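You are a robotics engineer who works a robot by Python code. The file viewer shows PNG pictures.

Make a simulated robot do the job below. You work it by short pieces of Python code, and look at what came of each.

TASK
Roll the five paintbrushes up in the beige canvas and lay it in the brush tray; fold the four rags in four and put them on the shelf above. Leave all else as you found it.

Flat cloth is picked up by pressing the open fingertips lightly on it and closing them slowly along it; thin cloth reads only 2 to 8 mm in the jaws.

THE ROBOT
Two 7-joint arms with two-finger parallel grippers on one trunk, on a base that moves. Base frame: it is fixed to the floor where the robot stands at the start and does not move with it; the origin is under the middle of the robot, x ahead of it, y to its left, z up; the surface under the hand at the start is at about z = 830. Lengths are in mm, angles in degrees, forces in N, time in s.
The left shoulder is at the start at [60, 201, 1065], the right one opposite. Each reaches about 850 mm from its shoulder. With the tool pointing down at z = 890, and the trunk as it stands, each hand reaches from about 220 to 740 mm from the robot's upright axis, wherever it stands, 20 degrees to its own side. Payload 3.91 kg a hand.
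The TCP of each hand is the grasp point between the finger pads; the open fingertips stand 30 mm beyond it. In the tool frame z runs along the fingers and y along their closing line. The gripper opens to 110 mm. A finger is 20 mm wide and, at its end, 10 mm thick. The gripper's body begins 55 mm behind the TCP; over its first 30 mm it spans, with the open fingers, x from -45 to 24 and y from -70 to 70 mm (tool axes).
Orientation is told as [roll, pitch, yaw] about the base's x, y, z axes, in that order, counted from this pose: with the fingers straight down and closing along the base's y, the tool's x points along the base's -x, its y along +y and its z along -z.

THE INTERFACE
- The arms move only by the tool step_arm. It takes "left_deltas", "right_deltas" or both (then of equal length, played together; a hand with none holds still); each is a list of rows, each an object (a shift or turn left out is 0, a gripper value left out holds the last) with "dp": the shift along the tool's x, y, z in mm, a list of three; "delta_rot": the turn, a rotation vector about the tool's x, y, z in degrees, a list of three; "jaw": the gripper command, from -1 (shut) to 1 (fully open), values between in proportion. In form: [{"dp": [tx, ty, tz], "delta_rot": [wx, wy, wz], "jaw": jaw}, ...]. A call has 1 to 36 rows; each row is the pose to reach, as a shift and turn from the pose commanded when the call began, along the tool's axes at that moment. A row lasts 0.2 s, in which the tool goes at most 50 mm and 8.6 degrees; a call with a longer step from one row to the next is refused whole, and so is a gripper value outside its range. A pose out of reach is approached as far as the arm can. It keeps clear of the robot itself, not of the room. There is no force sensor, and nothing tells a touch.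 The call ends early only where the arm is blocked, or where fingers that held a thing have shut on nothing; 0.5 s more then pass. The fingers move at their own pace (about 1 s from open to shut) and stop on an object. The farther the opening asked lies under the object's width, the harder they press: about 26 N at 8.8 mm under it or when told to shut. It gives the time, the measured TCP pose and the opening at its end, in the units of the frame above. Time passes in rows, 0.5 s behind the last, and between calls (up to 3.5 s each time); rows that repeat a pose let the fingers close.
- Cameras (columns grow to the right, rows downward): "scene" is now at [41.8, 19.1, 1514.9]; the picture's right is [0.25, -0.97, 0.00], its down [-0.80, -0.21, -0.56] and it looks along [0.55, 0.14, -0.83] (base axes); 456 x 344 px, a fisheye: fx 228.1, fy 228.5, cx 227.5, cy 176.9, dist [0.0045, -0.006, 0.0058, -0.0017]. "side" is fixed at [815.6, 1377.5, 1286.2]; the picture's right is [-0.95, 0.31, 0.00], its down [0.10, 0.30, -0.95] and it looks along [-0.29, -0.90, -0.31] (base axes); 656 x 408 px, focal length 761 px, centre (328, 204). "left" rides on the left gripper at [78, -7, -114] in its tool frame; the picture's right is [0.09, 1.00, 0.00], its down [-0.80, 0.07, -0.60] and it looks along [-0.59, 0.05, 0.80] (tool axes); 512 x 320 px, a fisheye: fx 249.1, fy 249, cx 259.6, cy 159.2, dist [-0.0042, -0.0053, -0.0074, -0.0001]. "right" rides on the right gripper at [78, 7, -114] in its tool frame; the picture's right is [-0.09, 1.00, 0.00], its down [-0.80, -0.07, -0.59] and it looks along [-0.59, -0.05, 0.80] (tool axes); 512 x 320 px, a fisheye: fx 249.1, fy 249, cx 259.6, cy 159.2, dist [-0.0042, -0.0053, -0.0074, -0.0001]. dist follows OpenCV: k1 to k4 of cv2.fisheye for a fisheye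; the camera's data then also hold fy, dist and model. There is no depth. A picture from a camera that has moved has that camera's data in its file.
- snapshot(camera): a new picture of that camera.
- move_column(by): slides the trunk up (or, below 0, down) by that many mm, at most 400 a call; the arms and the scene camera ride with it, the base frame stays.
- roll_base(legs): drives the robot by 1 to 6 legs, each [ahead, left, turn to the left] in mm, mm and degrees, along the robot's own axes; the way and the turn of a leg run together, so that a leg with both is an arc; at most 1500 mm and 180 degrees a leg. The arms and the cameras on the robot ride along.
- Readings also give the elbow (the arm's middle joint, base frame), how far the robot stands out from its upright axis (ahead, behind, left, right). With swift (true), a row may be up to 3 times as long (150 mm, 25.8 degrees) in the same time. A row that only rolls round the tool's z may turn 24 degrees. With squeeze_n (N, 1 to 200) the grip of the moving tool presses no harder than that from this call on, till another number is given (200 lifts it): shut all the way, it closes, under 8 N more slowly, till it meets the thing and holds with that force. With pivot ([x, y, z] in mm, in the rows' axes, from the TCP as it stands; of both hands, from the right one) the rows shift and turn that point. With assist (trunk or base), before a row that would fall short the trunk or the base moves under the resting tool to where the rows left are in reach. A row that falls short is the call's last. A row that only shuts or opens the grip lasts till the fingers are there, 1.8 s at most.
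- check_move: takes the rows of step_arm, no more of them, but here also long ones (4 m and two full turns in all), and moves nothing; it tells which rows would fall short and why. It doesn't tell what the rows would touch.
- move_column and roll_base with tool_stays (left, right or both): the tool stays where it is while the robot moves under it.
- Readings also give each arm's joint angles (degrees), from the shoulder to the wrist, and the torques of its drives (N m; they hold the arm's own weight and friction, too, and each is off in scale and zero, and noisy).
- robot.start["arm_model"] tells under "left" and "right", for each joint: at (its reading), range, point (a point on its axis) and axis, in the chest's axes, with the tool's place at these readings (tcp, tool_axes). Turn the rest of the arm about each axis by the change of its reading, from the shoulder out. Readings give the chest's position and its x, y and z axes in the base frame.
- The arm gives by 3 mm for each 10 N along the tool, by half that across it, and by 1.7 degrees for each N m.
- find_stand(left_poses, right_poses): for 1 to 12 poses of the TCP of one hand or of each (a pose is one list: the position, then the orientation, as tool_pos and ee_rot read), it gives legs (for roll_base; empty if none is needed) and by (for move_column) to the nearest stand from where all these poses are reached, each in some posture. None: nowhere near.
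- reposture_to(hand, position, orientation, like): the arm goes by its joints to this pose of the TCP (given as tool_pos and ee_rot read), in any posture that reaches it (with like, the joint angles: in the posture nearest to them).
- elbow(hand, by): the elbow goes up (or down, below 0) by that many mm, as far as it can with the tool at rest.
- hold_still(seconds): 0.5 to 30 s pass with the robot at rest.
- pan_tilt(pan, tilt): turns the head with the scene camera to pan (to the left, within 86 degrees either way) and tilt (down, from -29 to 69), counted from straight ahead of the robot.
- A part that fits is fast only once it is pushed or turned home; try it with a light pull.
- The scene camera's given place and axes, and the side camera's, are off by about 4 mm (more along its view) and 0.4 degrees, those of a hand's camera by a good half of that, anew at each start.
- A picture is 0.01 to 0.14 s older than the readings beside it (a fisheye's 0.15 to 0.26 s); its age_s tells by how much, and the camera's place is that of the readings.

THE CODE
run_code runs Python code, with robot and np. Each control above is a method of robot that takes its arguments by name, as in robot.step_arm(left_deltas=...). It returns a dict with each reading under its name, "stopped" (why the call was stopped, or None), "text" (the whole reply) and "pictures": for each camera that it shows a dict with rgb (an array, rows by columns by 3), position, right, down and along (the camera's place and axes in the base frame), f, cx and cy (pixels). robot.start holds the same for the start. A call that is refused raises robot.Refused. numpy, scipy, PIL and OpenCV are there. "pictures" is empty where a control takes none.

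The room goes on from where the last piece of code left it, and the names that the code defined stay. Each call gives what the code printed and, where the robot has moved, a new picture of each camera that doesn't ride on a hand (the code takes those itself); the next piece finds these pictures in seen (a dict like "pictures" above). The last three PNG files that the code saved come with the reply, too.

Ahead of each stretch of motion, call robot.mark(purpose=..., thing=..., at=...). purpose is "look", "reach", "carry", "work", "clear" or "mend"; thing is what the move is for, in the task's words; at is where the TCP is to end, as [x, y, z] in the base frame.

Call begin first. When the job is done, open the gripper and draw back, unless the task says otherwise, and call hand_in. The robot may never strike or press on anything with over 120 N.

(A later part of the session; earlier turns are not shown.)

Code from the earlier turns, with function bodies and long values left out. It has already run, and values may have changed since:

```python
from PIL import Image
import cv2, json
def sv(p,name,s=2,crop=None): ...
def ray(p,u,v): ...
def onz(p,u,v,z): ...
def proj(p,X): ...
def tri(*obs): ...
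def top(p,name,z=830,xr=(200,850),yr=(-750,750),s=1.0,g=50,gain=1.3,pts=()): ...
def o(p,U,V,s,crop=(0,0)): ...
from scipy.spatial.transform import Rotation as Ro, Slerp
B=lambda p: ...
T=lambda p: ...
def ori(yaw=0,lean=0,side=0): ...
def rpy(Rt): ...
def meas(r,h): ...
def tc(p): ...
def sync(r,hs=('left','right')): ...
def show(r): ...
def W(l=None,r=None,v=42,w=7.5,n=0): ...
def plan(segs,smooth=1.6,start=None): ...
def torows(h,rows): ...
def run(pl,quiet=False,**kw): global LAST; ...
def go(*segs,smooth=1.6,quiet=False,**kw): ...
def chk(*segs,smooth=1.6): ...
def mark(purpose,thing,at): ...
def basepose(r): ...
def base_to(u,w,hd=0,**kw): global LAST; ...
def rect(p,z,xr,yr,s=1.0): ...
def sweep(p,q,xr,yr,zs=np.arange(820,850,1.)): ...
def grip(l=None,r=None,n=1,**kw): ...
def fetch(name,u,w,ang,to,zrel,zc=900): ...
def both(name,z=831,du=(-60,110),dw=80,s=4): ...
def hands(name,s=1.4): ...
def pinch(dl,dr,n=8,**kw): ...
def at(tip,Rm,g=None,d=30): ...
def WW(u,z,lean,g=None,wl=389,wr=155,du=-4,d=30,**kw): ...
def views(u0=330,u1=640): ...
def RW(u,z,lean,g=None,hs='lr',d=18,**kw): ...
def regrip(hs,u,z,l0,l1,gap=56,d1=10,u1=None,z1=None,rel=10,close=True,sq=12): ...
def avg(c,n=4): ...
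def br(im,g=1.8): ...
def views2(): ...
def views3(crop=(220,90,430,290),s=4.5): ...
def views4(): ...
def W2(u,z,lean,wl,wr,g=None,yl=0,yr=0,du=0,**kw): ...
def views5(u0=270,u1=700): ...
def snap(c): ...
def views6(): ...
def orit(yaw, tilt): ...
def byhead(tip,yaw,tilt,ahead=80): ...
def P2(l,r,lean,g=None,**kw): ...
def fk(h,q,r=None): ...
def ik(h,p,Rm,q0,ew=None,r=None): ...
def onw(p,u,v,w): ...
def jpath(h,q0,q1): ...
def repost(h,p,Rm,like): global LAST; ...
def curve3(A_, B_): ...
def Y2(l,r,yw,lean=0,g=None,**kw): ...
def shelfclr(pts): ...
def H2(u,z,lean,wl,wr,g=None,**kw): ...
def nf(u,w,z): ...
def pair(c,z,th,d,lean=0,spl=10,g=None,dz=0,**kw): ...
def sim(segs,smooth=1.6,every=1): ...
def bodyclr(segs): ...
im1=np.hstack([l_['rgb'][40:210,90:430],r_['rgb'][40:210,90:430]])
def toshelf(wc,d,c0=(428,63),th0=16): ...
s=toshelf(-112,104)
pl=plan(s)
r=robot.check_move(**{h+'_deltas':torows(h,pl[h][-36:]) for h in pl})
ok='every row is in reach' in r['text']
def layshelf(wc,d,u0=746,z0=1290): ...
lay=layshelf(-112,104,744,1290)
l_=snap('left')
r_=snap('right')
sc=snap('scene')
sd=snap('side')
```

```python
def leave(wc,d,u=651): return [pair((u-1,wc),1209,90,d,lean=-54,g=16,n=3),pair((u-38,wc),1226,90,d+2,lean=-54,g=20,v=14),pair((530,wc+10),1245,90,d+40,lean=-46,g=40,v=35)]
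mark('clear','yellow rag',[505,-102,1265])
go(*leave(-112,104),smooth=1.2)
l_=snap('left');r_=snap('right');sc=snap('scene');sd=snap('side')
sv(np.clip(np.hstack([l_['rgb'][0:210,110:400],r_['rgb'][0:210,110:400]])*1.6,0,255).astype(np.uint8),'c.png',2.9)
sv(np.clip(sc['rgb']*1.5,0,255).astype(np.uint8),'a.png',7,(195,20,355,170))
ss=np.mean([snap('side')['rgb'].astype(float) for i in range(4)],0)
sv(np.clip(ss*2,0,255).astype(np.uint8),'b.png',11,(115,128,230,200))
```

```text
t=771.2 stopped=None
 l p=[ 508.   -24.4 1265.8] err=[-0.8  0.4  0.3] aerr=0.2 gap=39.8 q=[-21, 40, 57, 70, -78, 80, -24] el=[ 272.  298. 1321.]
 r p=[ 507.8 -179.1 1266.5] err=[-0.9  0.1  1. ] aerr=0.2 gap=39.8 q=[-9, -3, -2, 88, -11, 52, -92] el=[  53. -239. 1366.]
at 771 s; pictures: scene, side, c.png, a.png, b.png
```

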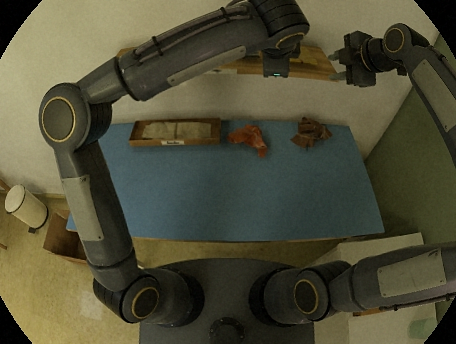

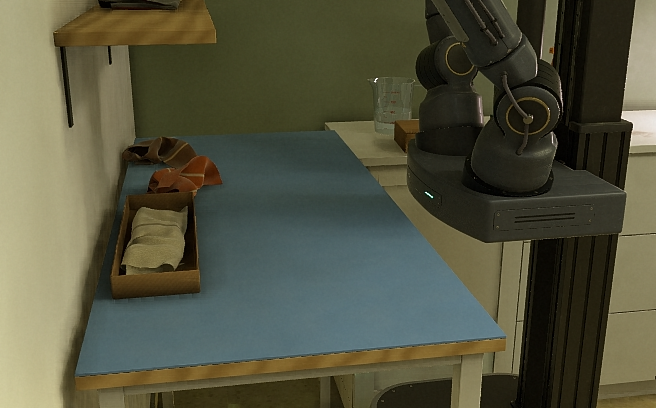

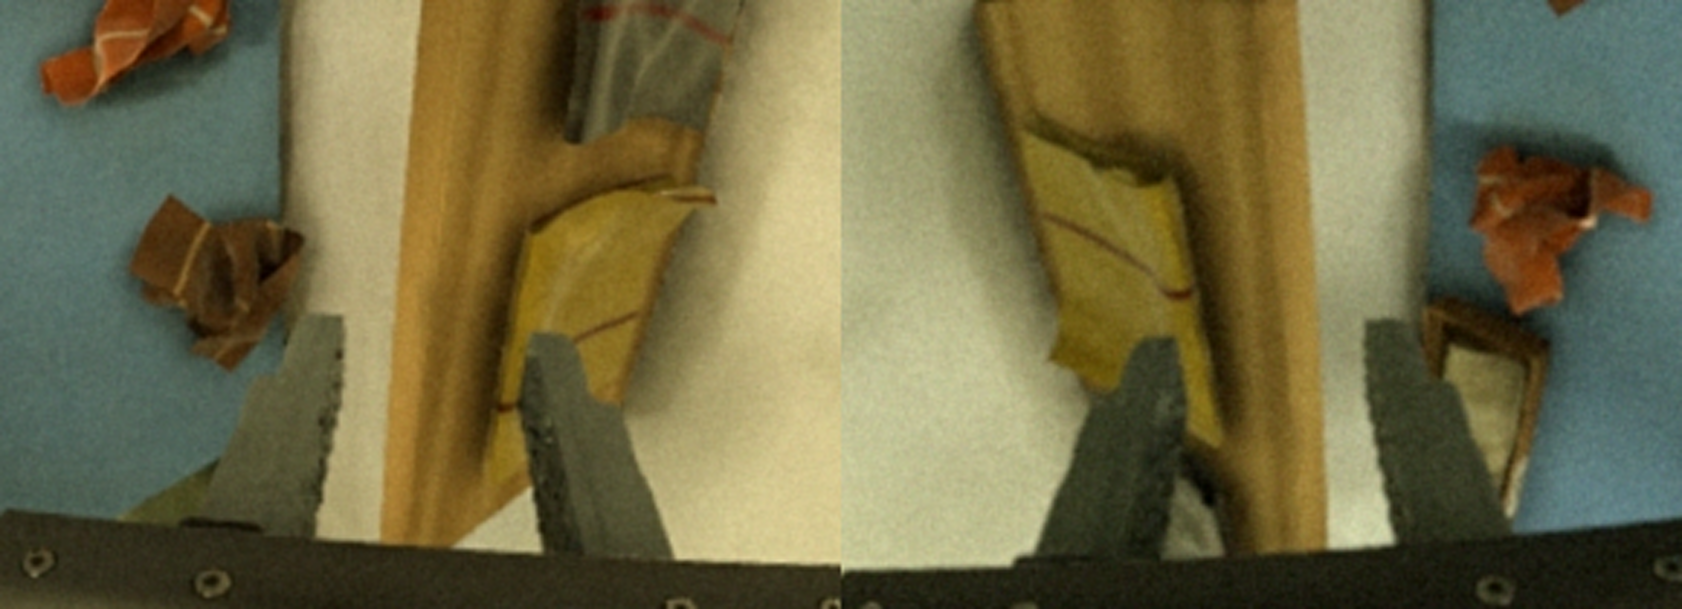

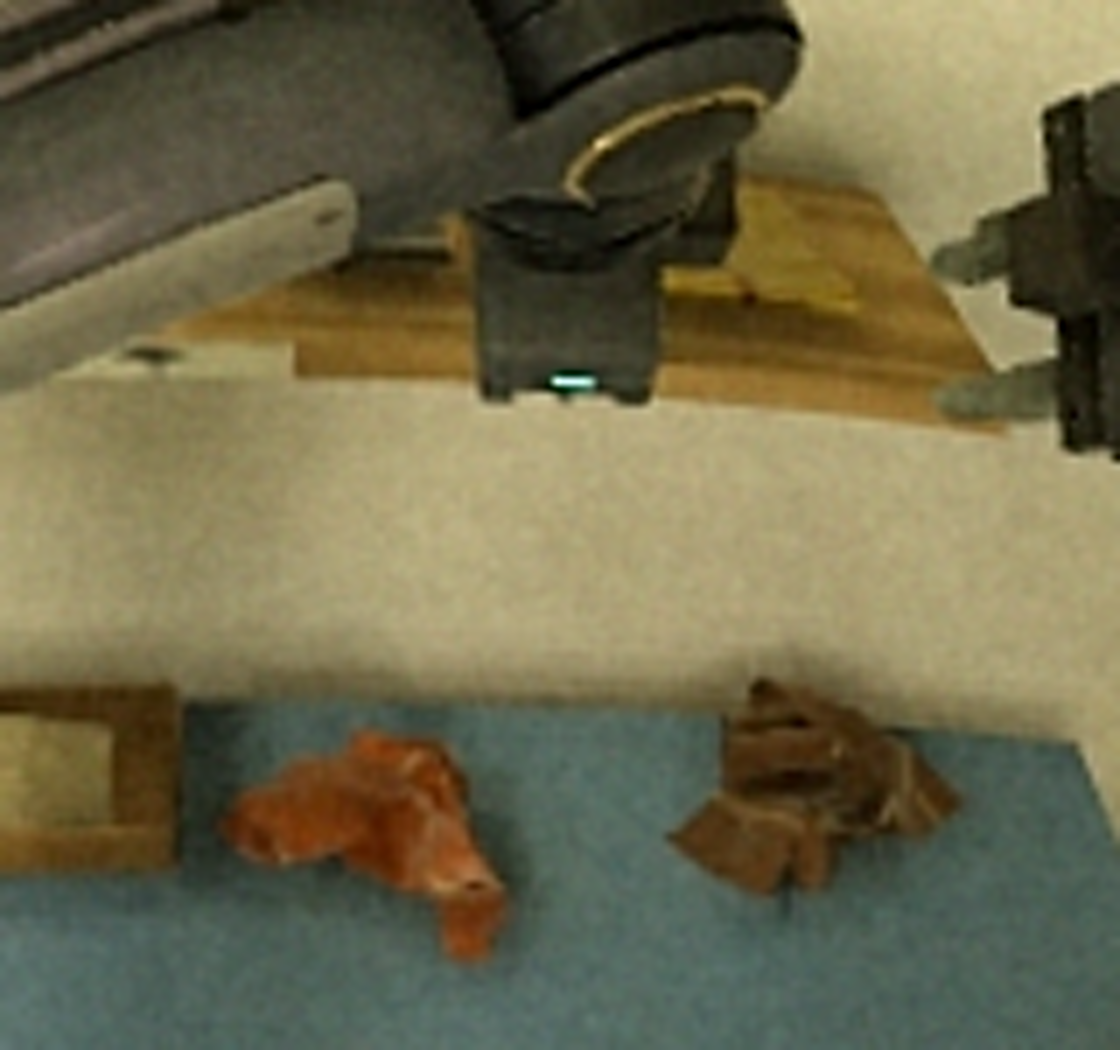

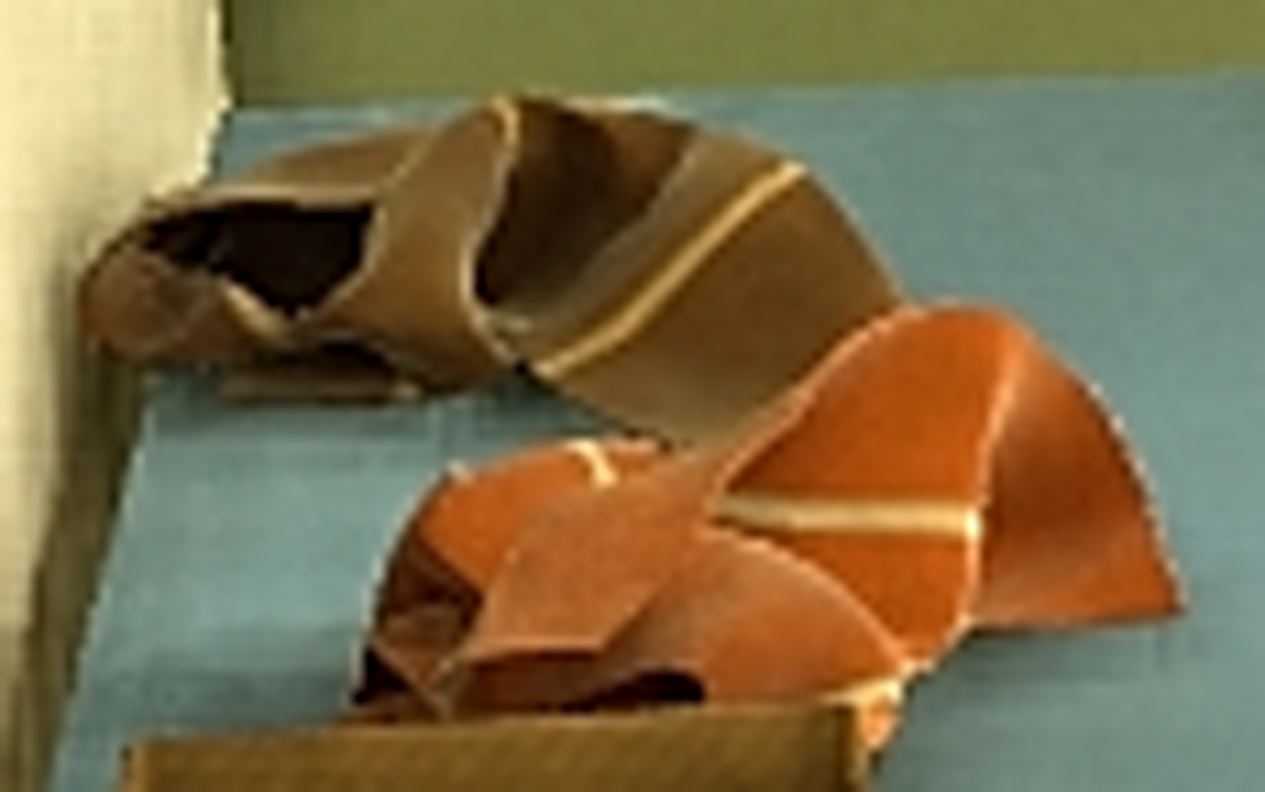

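```python
def avg(c,n=6):
    p=snap(c);p['rgb']=np.mean([p['rgb'].astype(float)]+[snap(c)['rgb'].astype(float) for i in range(n-1)],0).round().astype(np.uint8);return p
L1=avg('left');R1=avg('right');S1=avg('scene');D1=avg('side',4)
def gz(p,crop,s,gain=2.0,gam=0.8):
    im=p['rgb'][crop[1]:crop[3],crop[0]:crop[2]].astype(float)
    im=cv2.resize(im,None,fx=s,fy=s,interpolation=cv2.INTER_CUBIC);return (np.clip(np.clip(im,0,255)*gain/255,0,1)**gam*255).astype(np.uint8)
Image.fromarray(np.hstack([gz(L1,(145,55,225,135),10),gz(S1,(284,105,341,162),800/57)[:800,:800]])).save('a.png')
Image.fromarray(np.hstack([gz(R1,(320,40,400,120),10),gz(S1,(220,112,277,169),800/57)[:800,:800]])).save('b.png')
Image.fromarray(gz(L1,(110,0,200,50),12)).save('c.png')
```

```text
at 771 s; pictures: a.png, b.png, c.png
```

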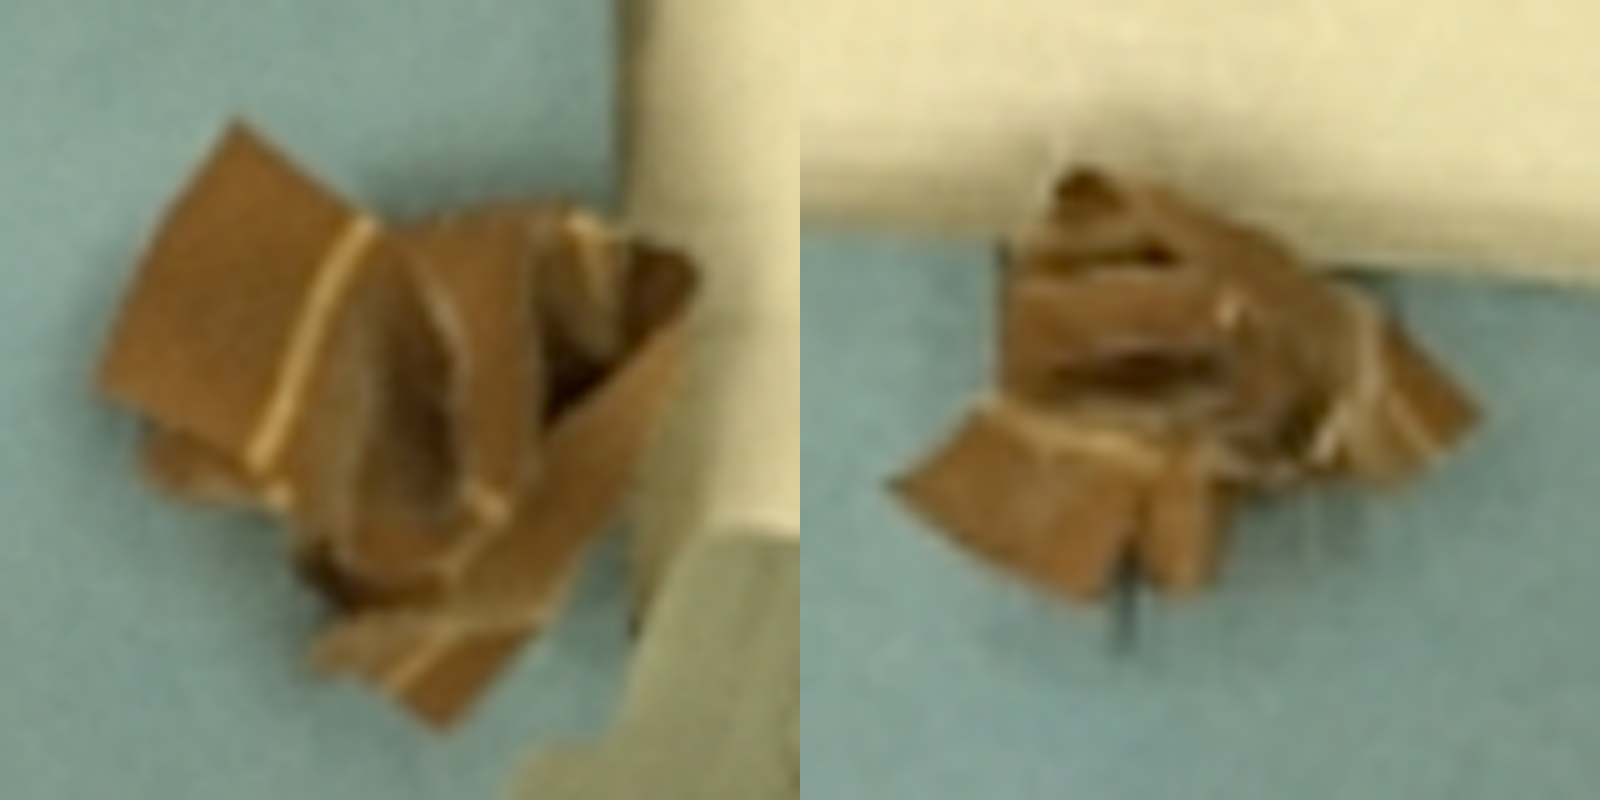

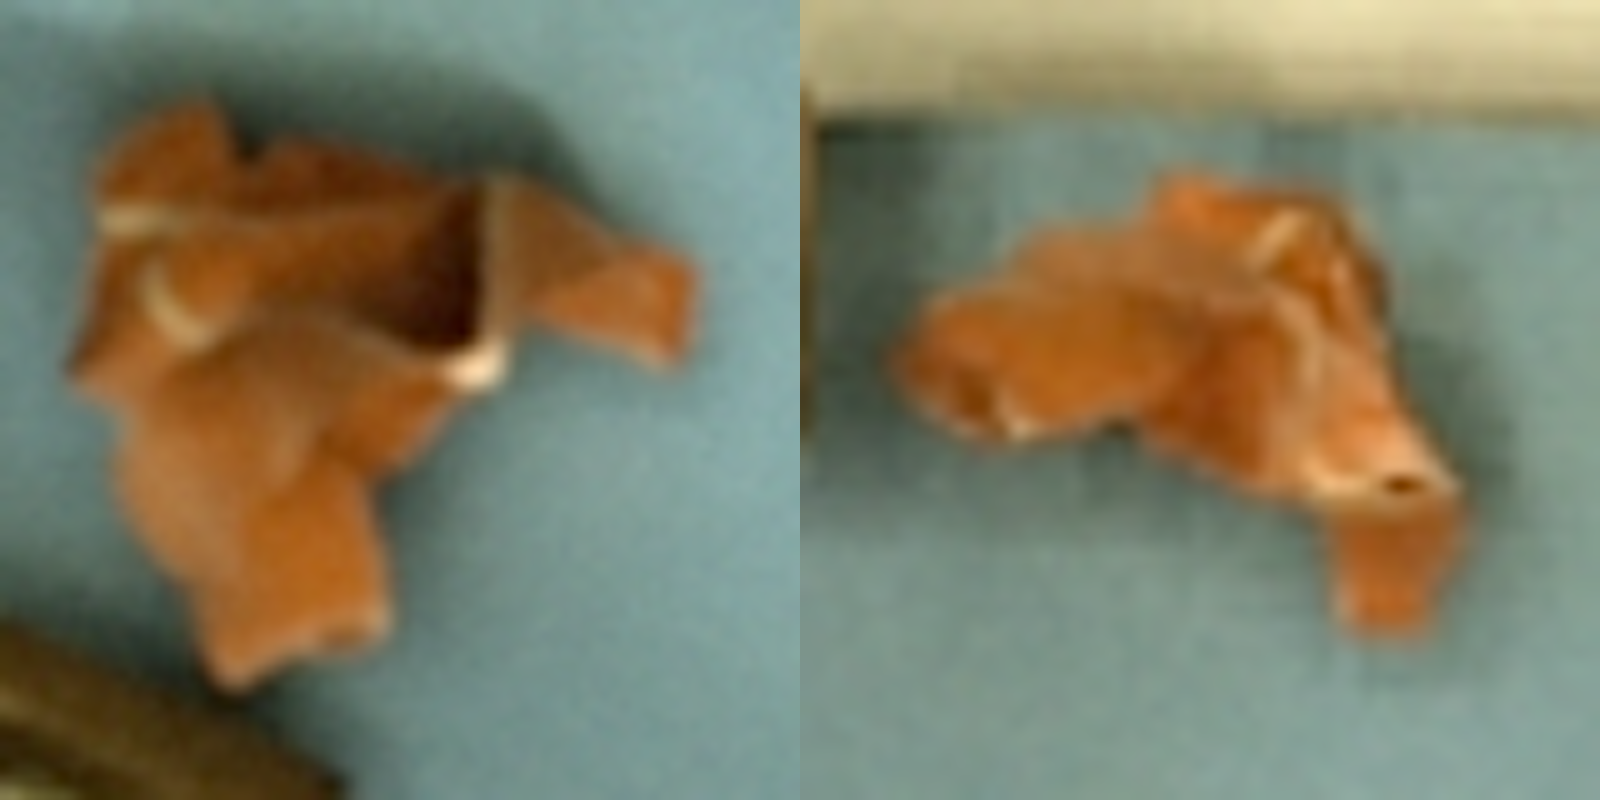

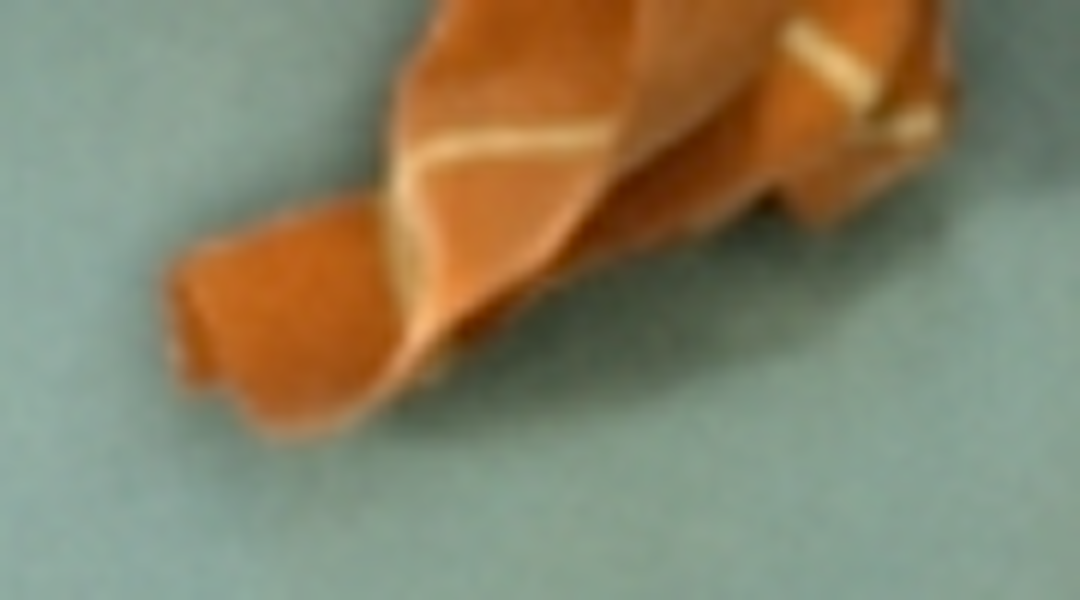

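```python
k=800/57
print('A',tri(o(L1,237,116,10,(145,55)),o(S1,82,483,k,(284,105))))
print('par end',tri(o(L1,100,380,10,(145,55)),o(S1,300,603,k,(284,105))))
print('stripe end',tri(o(L1,368,222,10,(145,55)),o(S1,190,402,k,(284,105)),o(D1,535,372,11,(115,128))))
print('stripe top',tri(o(L1,258,465,10,(145,55)),o(D1,798,168,11,(115,128))))
print('B',tri(o(L1,445,735,10,(145,55)),o(S1,688,412,k,(284,105))))
print('orange tip',tri(o(L1,165,280,12,(110,0)),o(R1,675,372,10,(320,40)),o(D1,1182,608,11,(115,128))))
s=[W(l=at([430,60,1150],ori(-90,-20),40),r=at([490,-195,1100],ori(90,-25),38)),W(l=at([400,140,1080],ori(-90,0),40),r=at([530,-205,930],ori(90,-12),38)),W(r=at([650,-205,880],ori(90,0),38),v=35)]
chk(*s);sim(s,every=2)
```

```text
A (array([ 654.1, -166.8,  845.9]), [[-0.2, -0.5], [0.3, -0.1]])
par end (array([ 612. , -222.4,  843.8]), [[0.2, 0.2], [-0.1, 0.1]])
stripe end (array([ 688.3, -207.1,  843.4]), [[0.4, -0.9], [0.4, 0.2], [0.3, -0.2]])
stripe top (array([ 634.4, -241.2,  874.7]), [[-0.2, 0.0], [-0.1, -0.0]])
B (array([ 688.7, -366.9,  850.3]), [[0.1, -0.1], [0.0, 0.0]])
orange tip (array([569.2, -39.2, 837.5]), [[-0.2, -1.1], [0.2, -0.9], [0.1, -0.6]])
14 rows: every row is in reach
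 0 | l tcp[502, -18, 1259] q=[-20, 39, 58, 71, -76, 81, -24] e=0 el=[271, 302, 1322] sh=315 | r tcp[506, -180, 1255] q=[-8, -3, -2, 89, -13, 52, -91] e=0 el=[56, -241, 1366] sh=309
 2 | l tcp[459, 22, 1217] q=[-14, 36, 60, 78, -65, 87, -22] e=0 el=[261, 329, 1325] sh=313 | r tcp[491, -188, 1189] q=[-8, -1, -2, 95, -19, 54, -86] e=0 el=[66, -239, 1367] sh=274
 4 | l tcp[421, 64, 1175] q=[-7, 33, 62, 86, -54, 91, -21] e=0 el=[252, 357, 1325] sh=298 | r tcp[482, -195, 1117] q=[-7, 4, -4, 100, -24, 54, -81] e=0 el=[95, -236, 1367] sh=226
 6 | l tcp[409, 102, 1143] q=[2, 32, 64, 90, -46, 91, -24] e=0 el=[249, 385, 1318] sh=267 | r tcp[501, -200, 1040] q=[-3, 14, -6, 100, -23, 48, -82] e=0 el=[153, -231, 1359] sh=162
 8 | l tcp[401, 135, 1114] q=[10, 32, 65, 93, -41, 91, -29] e=0 el=[247, 408, 1309] sh=235 | r tcp[526, -204, 968] q=[0, 26, -6, 96, -22, 46, -84] e=0 el=[220, -228, 1334] sh=111
10 | l tcp[400, 140, 1110] q=[11, 32, 65, 94, -40, 91, -29] e=0 el=[247, 412, 1307] sh=230 | r tcp[583, -205, 936] q=[2, 40, -5, 78, -20, 55, -87] e=0 el=[287, -220, 1290] sh=49
12 | l tcp[400, 140, 1110] q=[11, 32, 65, 94, -40, 91, -29] e=0 el=[247, 412, 1307] sh=230 | r tcp[640, -205, 914] q=[4, 54, -4, 55, -18, 68, -90] e=0 el=[345, -206, 1229] sh=38
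at 771 s; pictures: scene, side
```

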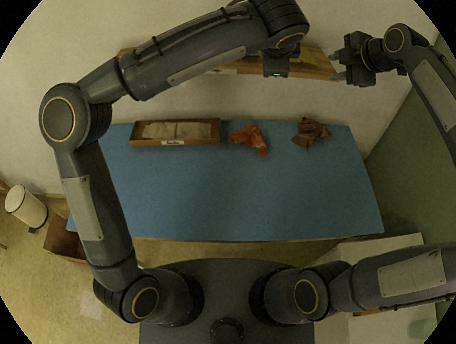

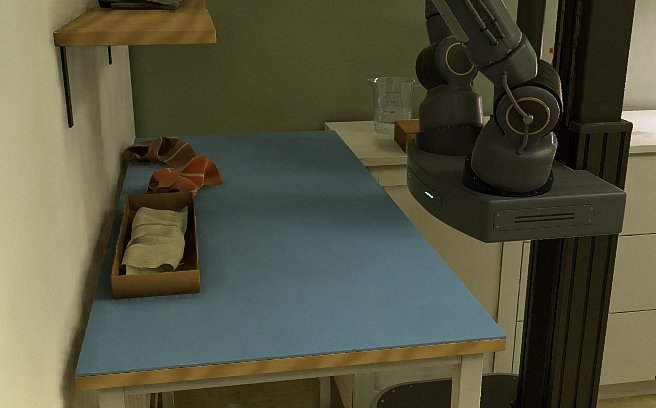

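```python
def RZ(a): return Ro.from_euler('z',a,degrees=True).as_matrix()
Rb=RZ(38)@ori(0,-24)
s=[W(l=at([440,60,1160],ori(-90,-20),40),r=at([490,-195,1100],ori(75,-28),36)),W(l=at([380,170,1050],ori(-70,0),40),r=at([540,-205,935],RZ(45)@ori(0,-26),36)),W(r=at([650,-205,885],Rb,36),v=35)]
chk(*s);sim(s,every=2)
```

```text
15 rows: every row is in reach
 0 | l tcp[503, -18, 1260] q=[-20, 39, 58, 71, -76, 81, -24] e=0 el=[271, 301, 1322] sh=315 | r tcp[506, -180, 1255] q=[-8, -3, -2, 89, -13, 51, -90] e=0 el=[55, -241, 1366] sh=309
 2 | l tcp[466, 21, 1224] q=[-15, 36, 60, 76, -65, 88, -23] e=0 el=[264, 326, 1324] sh=313 | r tcp[491, -188, 1190] q=[-7, -2, -2, 96, -20, 51, -77] e=0 el=[60, -240, 1366] sh=277
 4 | l tcp[430, 63, 1185] q=[-8, 33, 62, 83, -55, 92, -21] e=0 el=[255, 353, 1324] sh=298 | r tcp[480, -196, 1122] q=[-6, 2, -3, 102, -23, 50, -66] e=0 el=[81, -237, 1367] sh=237
 6 | l tcp[411, 102, 1146] q=[1, 30, 62, 91, -47, 90, -17] e=0 el=[239, 383, 1325] sh=275 | r tcp[497, -202, 1063] q=[0, 9, -6, 101, -13, 45, -65] e=0 el=[126, -237, 1363] sh=187
 8 | l tcp[393, 141, 1108] q=[10, 27, 63, 98, -40, 86, -15] e=0 el=[220, 410, 1325] sh=250 | r tcp[516, -209, 1005] q=[8, 18, -5, 99, -1, 42, -68] e=0 el=[176, -246, 1346] sh=147
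10 | l tcp[380, 169, 1081] q=[17, 25, 62, 103, -36, 83, -14] e=0 el=[206, 425, 1325] sh=234 | r tcp[547, -214, 955] q=[13, 28, -3, 93, 7, 41, -67] e=0 el=[227, -259, 1317] sh=116
12 | l tcp[380, 170, 1080] q=[17, 25, 62, 103, -36, 83, -14] e=0 el=[205, 425, 1325] sh=233 | r tcp[606, -213, 928] q=[11, 39, -5, 81, 6, 42, -61] e=0 el=[280, -249, 1284] sh=81
14 | l tcp[380, 170, 1080] q=[17, 25, 62, 103, -36, 83, -14] e=0 el=[205, 425, 1325] sh=233 | r tcp[640, -213, 912] q=[9, 45, -6, 72, 6, 44, -58] e=0 el=[308, -240, 1260] sh=75
at 771 s; pictures: scene, side
```

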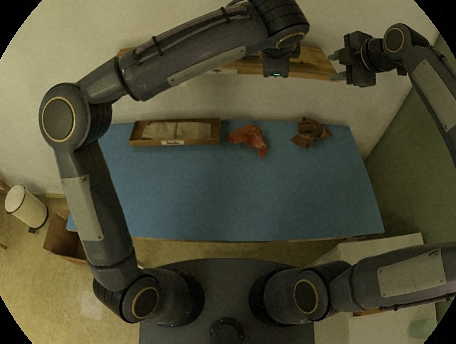

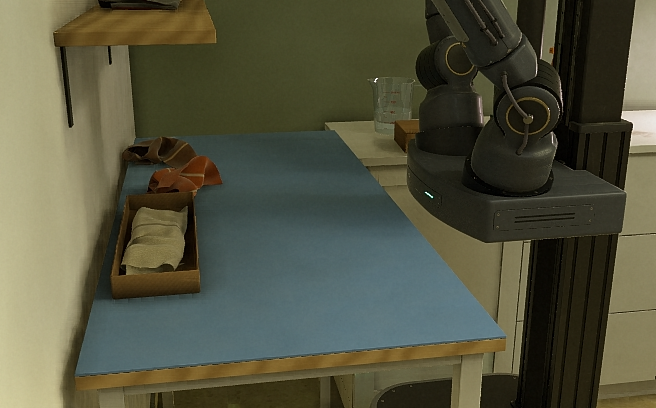

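```python
mark('reach','brown rag',[648,-210,860])
go(*s)
R2=avg('right',4)
Image.fromarray(gz(R2,(90,20,430,210),4.5,1.9)).save('a.png')
top(R2,'b.png',840,(560,790),(-380,-120),4,20,gain=2.2,pts=[(650,-205)])
```

```text
t=775.1 stopped=None
 l p=[ 379.3  170.7 1080.8] err=[-0.7  0.7  0.8] aerr=0.3 gap=39.8 q=[18, 25, 64, 104, -37, 83, -13] el=[ 206.  429. 1323.]
 r p=[ 640.2 -212.9  913.5] err=[-0.2 -0.4  1.1] aerr=0.3 gap=36.9 q=[8, 45, -9, 73, 9, 44, -60] el=[ 307. -233. 1264.]
at 775 s; pictures: scene, side, a.png, b.png
```

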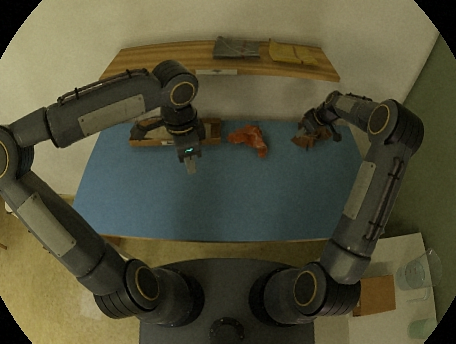

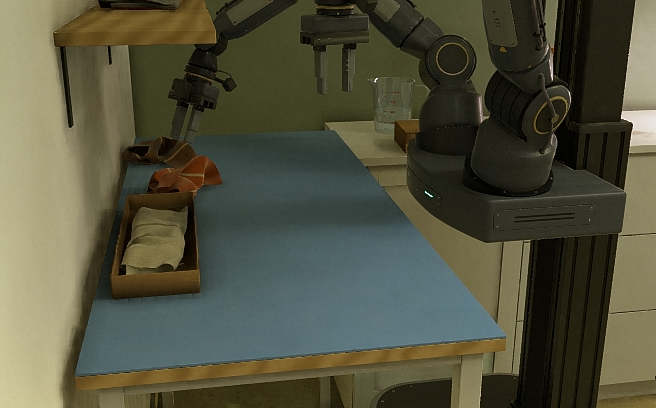

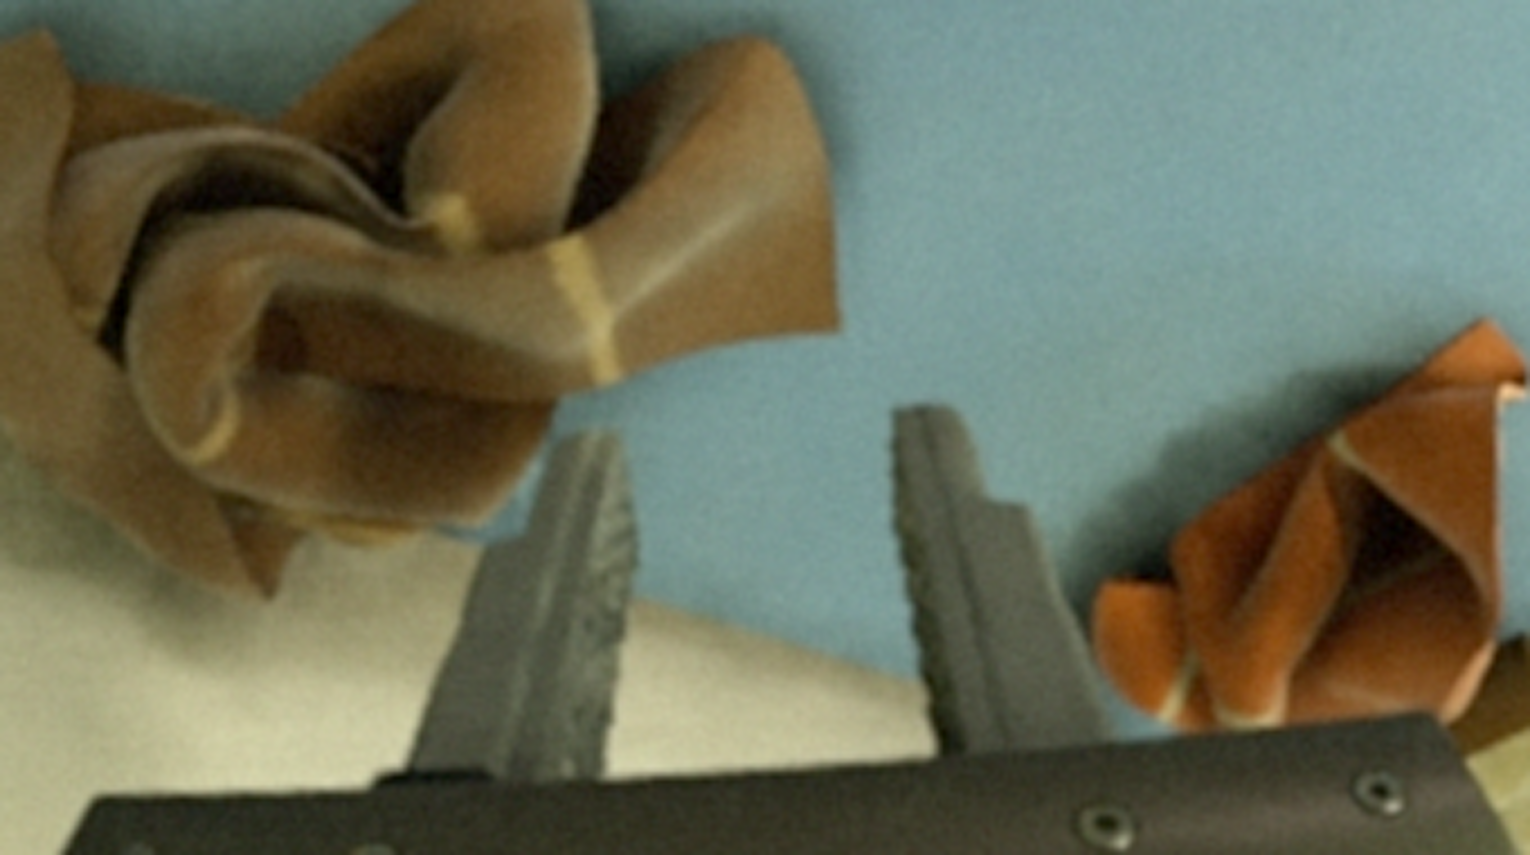

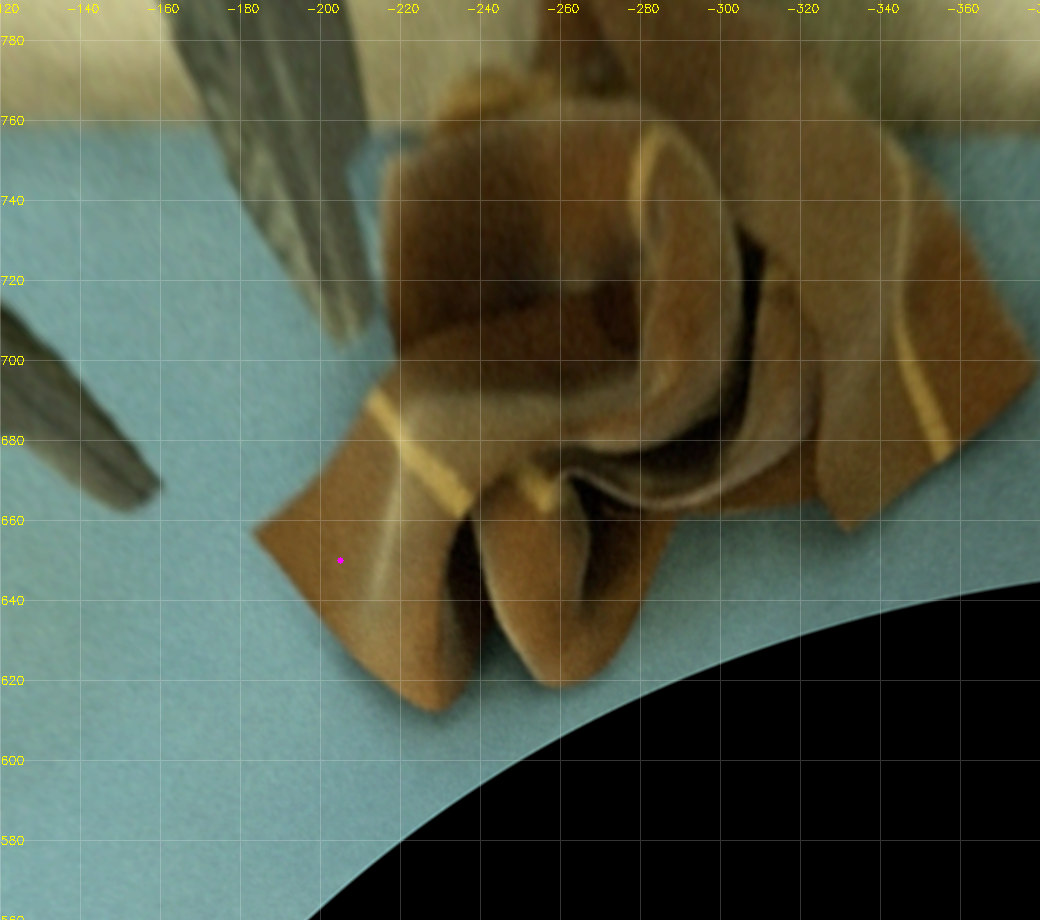

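```python
print('A',tri(o(R2,840,329,4.5,(90,20)),o(L1,237,116,10,(145,55)),o(S1,82,483,k,(284,105))))
print('stripe end',tri(o(R2,606,383,4.5,(90,20)),o(L1,368,222,10,(145,55)),o(D1,535,372,11,(115,128))))
print('par end',tri(o(R2,765,38,4.5,(90,20)),o(L1,100,380,10,(145,55)),o(S1,300,603,k,(284,105))))
print('B',tri(o(R2,45,30,4.5,(90,20)),o(L1,445,735,10,(145,55)),o(S1,688,412,k,(284,105))))
```

```text
A (array([ 664.9, -174.5,  829.5]), [[1.3, 1.1], [1.0, -1.1], [0.8, 0.7]])
stripe end (array([ 689.4, -212.5,  840.9]), [[1.8, -0.6], [0.5, 0.6], [-0.1, 0.3]])
par end (array([ 615.5, -226.6,  836.5]), [[0.3, 2.7], [0.5, -0.0], [0.2, 0.7]])
B (array([ 655. , -333.9,  877.5]), [[-26.8, 29.6], [-6.4, 0.6], [-2.5, 1.1]])
at 775 s; pictures: none, as the robot has not moved
```

```python
Rb=RZ(35)@ori(0,-12)
s=[W(r=at([664,-205,850],RZ(35)@ori(0,-16),34),v=18),W(r=at([666,-205,830.6],Rb,34),v=10)]
sim(s)
go(*s,smooth=1.0)
pinch(None,[0,0,0.01],n=6)
R2=avg('right',2)
Image.fromarray(gz(R2,(90,20,430,210),4,1.9)).save('a.png')
Image.fromarray(gz(avg('side',2),(115,110,230,200),8,1.9)).save('b.png')
```

```text
0 | r tcp[643, -212, 908] q=[7, 46, -10, 71, 8, 44, -59] e=0 el=[315, -230, 1259] sh=74
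 1 | r tcp[649, -211, 895] q=[5, 49, -12, 68, 7, 46, -55] e=0 el=[328, -220, 1248] sh=75
 2 | r tcp[656, -210, 881] q=[4, 53, -14, 64, 6, 48, -52] e=0 el=[341, -208, 1235] sh=77
 3 | r tcp[659, -209, 870] q=[3, 55, -16, 62, 5, 50, -50] e=0 el=[350, -201, 1225] sh=80
 4 | r tcp[660, -209, 863] q=[3, 57, -16, 60, 4, 51, -49] e=0 el=[356, -197, 1218] sh=82
 5 | r tcp[661, -209, 860] q=[3, 58, -17, 59, 4, 52, -49] e=0 el=[358, -195, 1215] sh=83
t=776.8 stopped=None
 l p=[ 379.1  171.1 1080.8] err=[-0.9  1.1  0.8] aerr=0.3 gap=39.8 q=[18, 25, 64, 104, -37, 83, -13] el=[ 206.  429. 1323.]
 r p=[ 660.7 -208.6  862.9] err=[-0.2 -0.1  3. ] aerr=0.3 gap=34.1 q=[3, 57, -16, 60, 3, 52, -49] el=[ 354. -195. 1219.]
t=779.3 stopped=None
 l p=[ 379.2  171.1 1080.8] err=[-0.8  1.1  0.8] aerr=0.3 gap=39.8 q=[18, 25, 64, 104, -37, 83, -13] el=[ 206.  429. 1323.]
 r p=[ 661.1 -208.5  862.8] err=[0.2 0.1 2.8] aerr=0.3 gap=2.6 q=[3, 57, -16, 59, 3, 52, -49] el=[ 354. -195. 1218.]
at 779 s; pictures: scene, side, a.png, b.png
```

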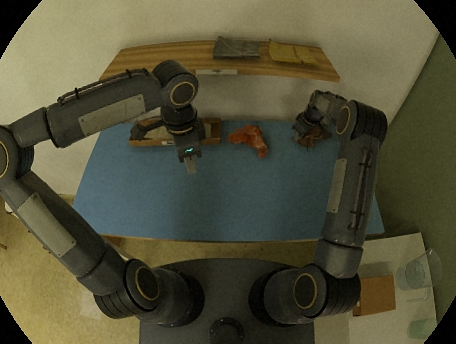

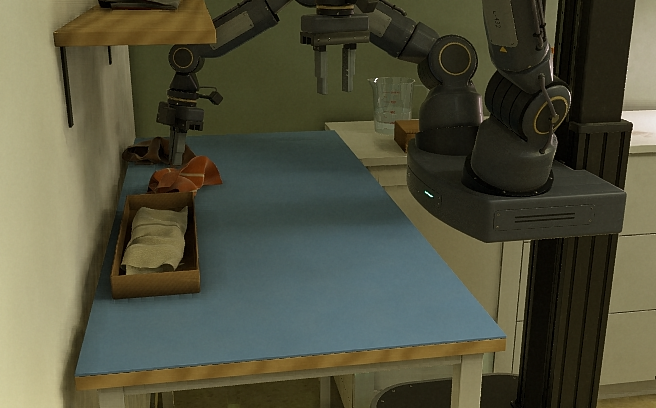

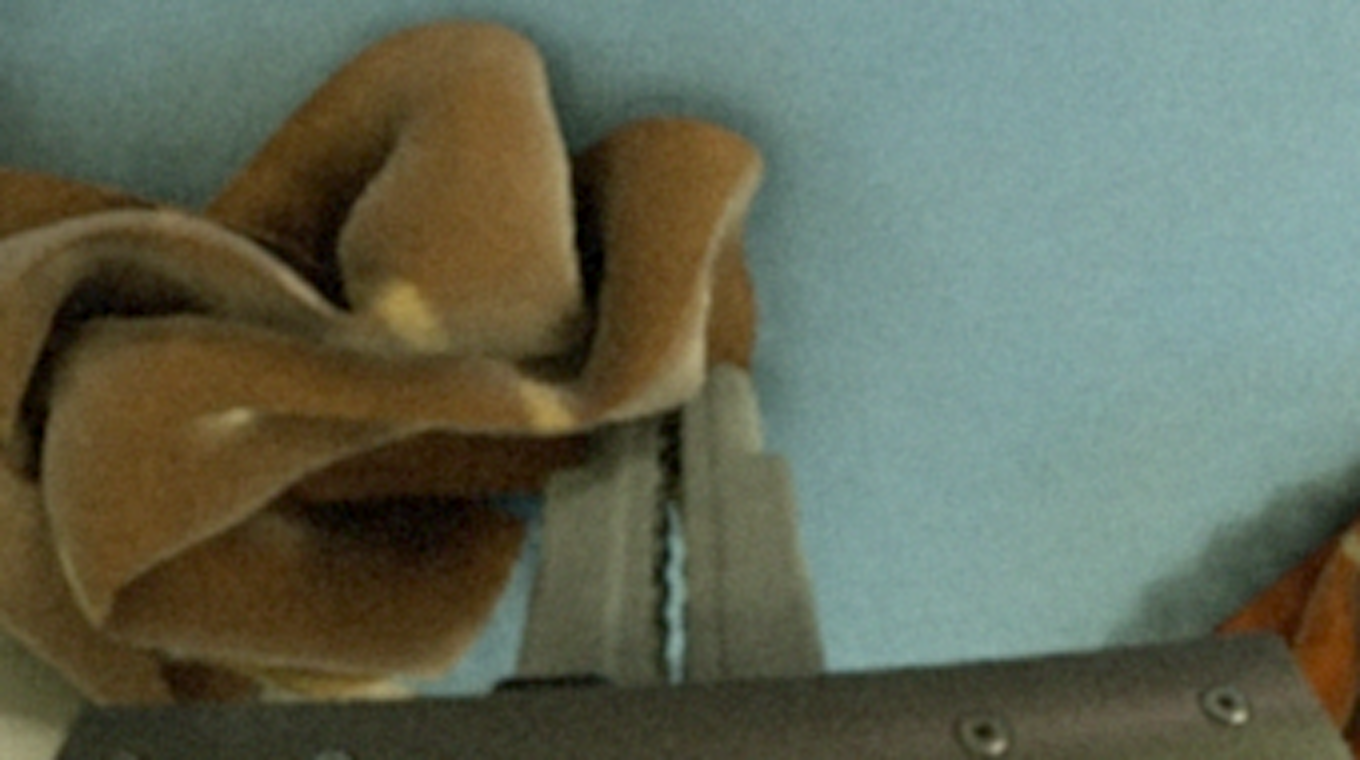

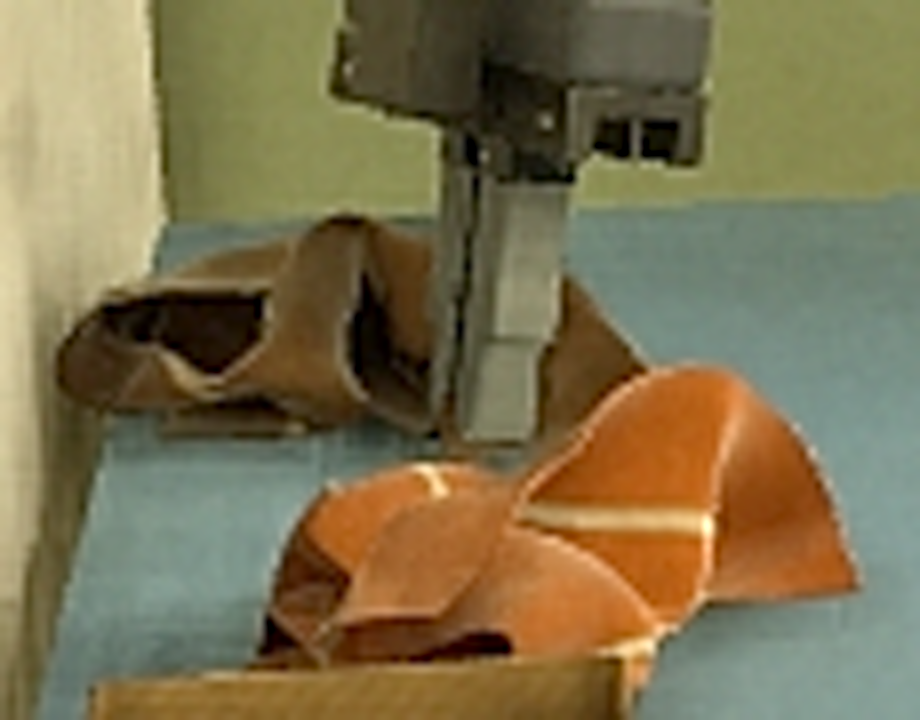

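```python
s=[W(r=at([655,-203,850],RZ(35)@ori(0,-14),0),v=12),W(r=at([545,-195,900],RZ(30)@ori(0,-20),0),v=30),W(r=at([470,-160,1030],RZ(10)@ori(0,-15),0),v=35),W(r=at([430,-90,1215],RZ(-25)@ori(0,-10),0),v=35)]
chk(*s);sim(s,every=3)
```

```text
18 rows: every row is in reach
 0 | r tcp[659, -208, 863] q=[3, 57, -16, 60, 4, 52, -49] e=0 el=[355, -197, 1219] sh=82
 3 | r tcp[614, -205, 894] q=[1, 46, -16, 77, 4, 44, -49] e=0 el=[313, -207, 1271] sh=84
 6 | r tcp[535, -198, 935] q=[-2, 29, -18, 98, 4, 35, -46] e=0 el=[238, -216, 1329] sh=127
 9 | r tcp[484, -173, 1020] q=[-19, 15, -24, 104, -11, 45, -15] e=0 el=[156, -207, 1367] sh=167
12 | r tcp[452, -140, 1112] q=[-30, 7, -20, 99, -21, 65, 15] e=0 el=[107, -217, 1373] sh=225
15 | r tcp[433, -103, 1207] q=[-39, 8, -17, 84, -23, 87, 40] e=0 el=[108, -209, 1375] sh=293
at 779 s; pictures: scene, side
```

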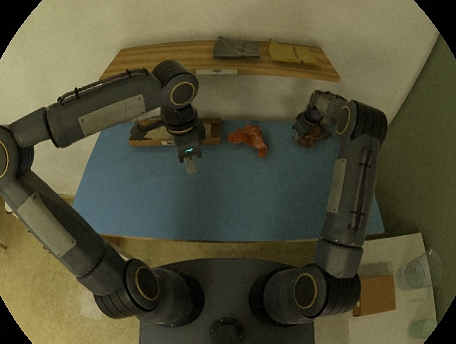

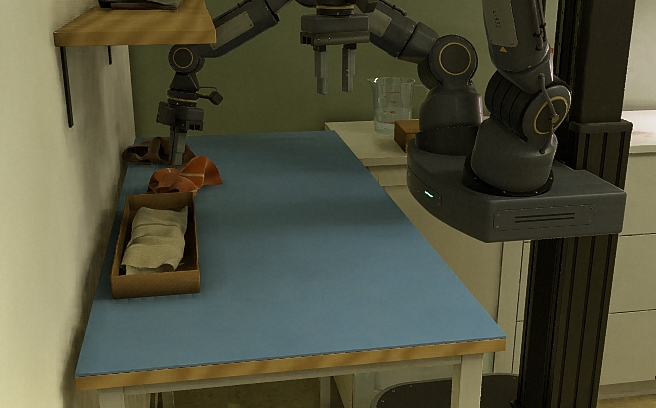

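```python
mark('work','brown rag',[425,-90,1245])
go(*s)
S2=avg('scene',3);D2=avg('side',2);R2=avg('right',2);L2=avg('left',2)
Image.fromarray(gz(S2,(220,80,380,240),5.5,1.7)).save('a.png')
Image.fromarray(gz(D2,(200,0,400,200),4.5,1.7)).save('b.png')
Image.fromarray(np.hstack([gz(L2,(0,0,512,320),1.6,1.5),gz(R2,(0,0,512,320),1.6,1.5)])).save('c.png')
```

```text
t=783.4 stopped=None
 l p=[ 379.2  171.1 1080.8] err=[-0.8  1.1  0.8] aerr=0.2 gap=39.8 q=[18, 25, 64, 104, -37, 84, -13] el=[ 207.  429. 1322.]
 r p=[ 424.1  -87.5 1245.6] err=[-1.2  0.3  1.1] aerr=0.3 gap=2.3 q=[-47, 10, -21, 76, -22, 96, 47] el=[ 111. -194. 1378.]
at 788 s; pictures: scene, side, a.png, b.png, c.png
```

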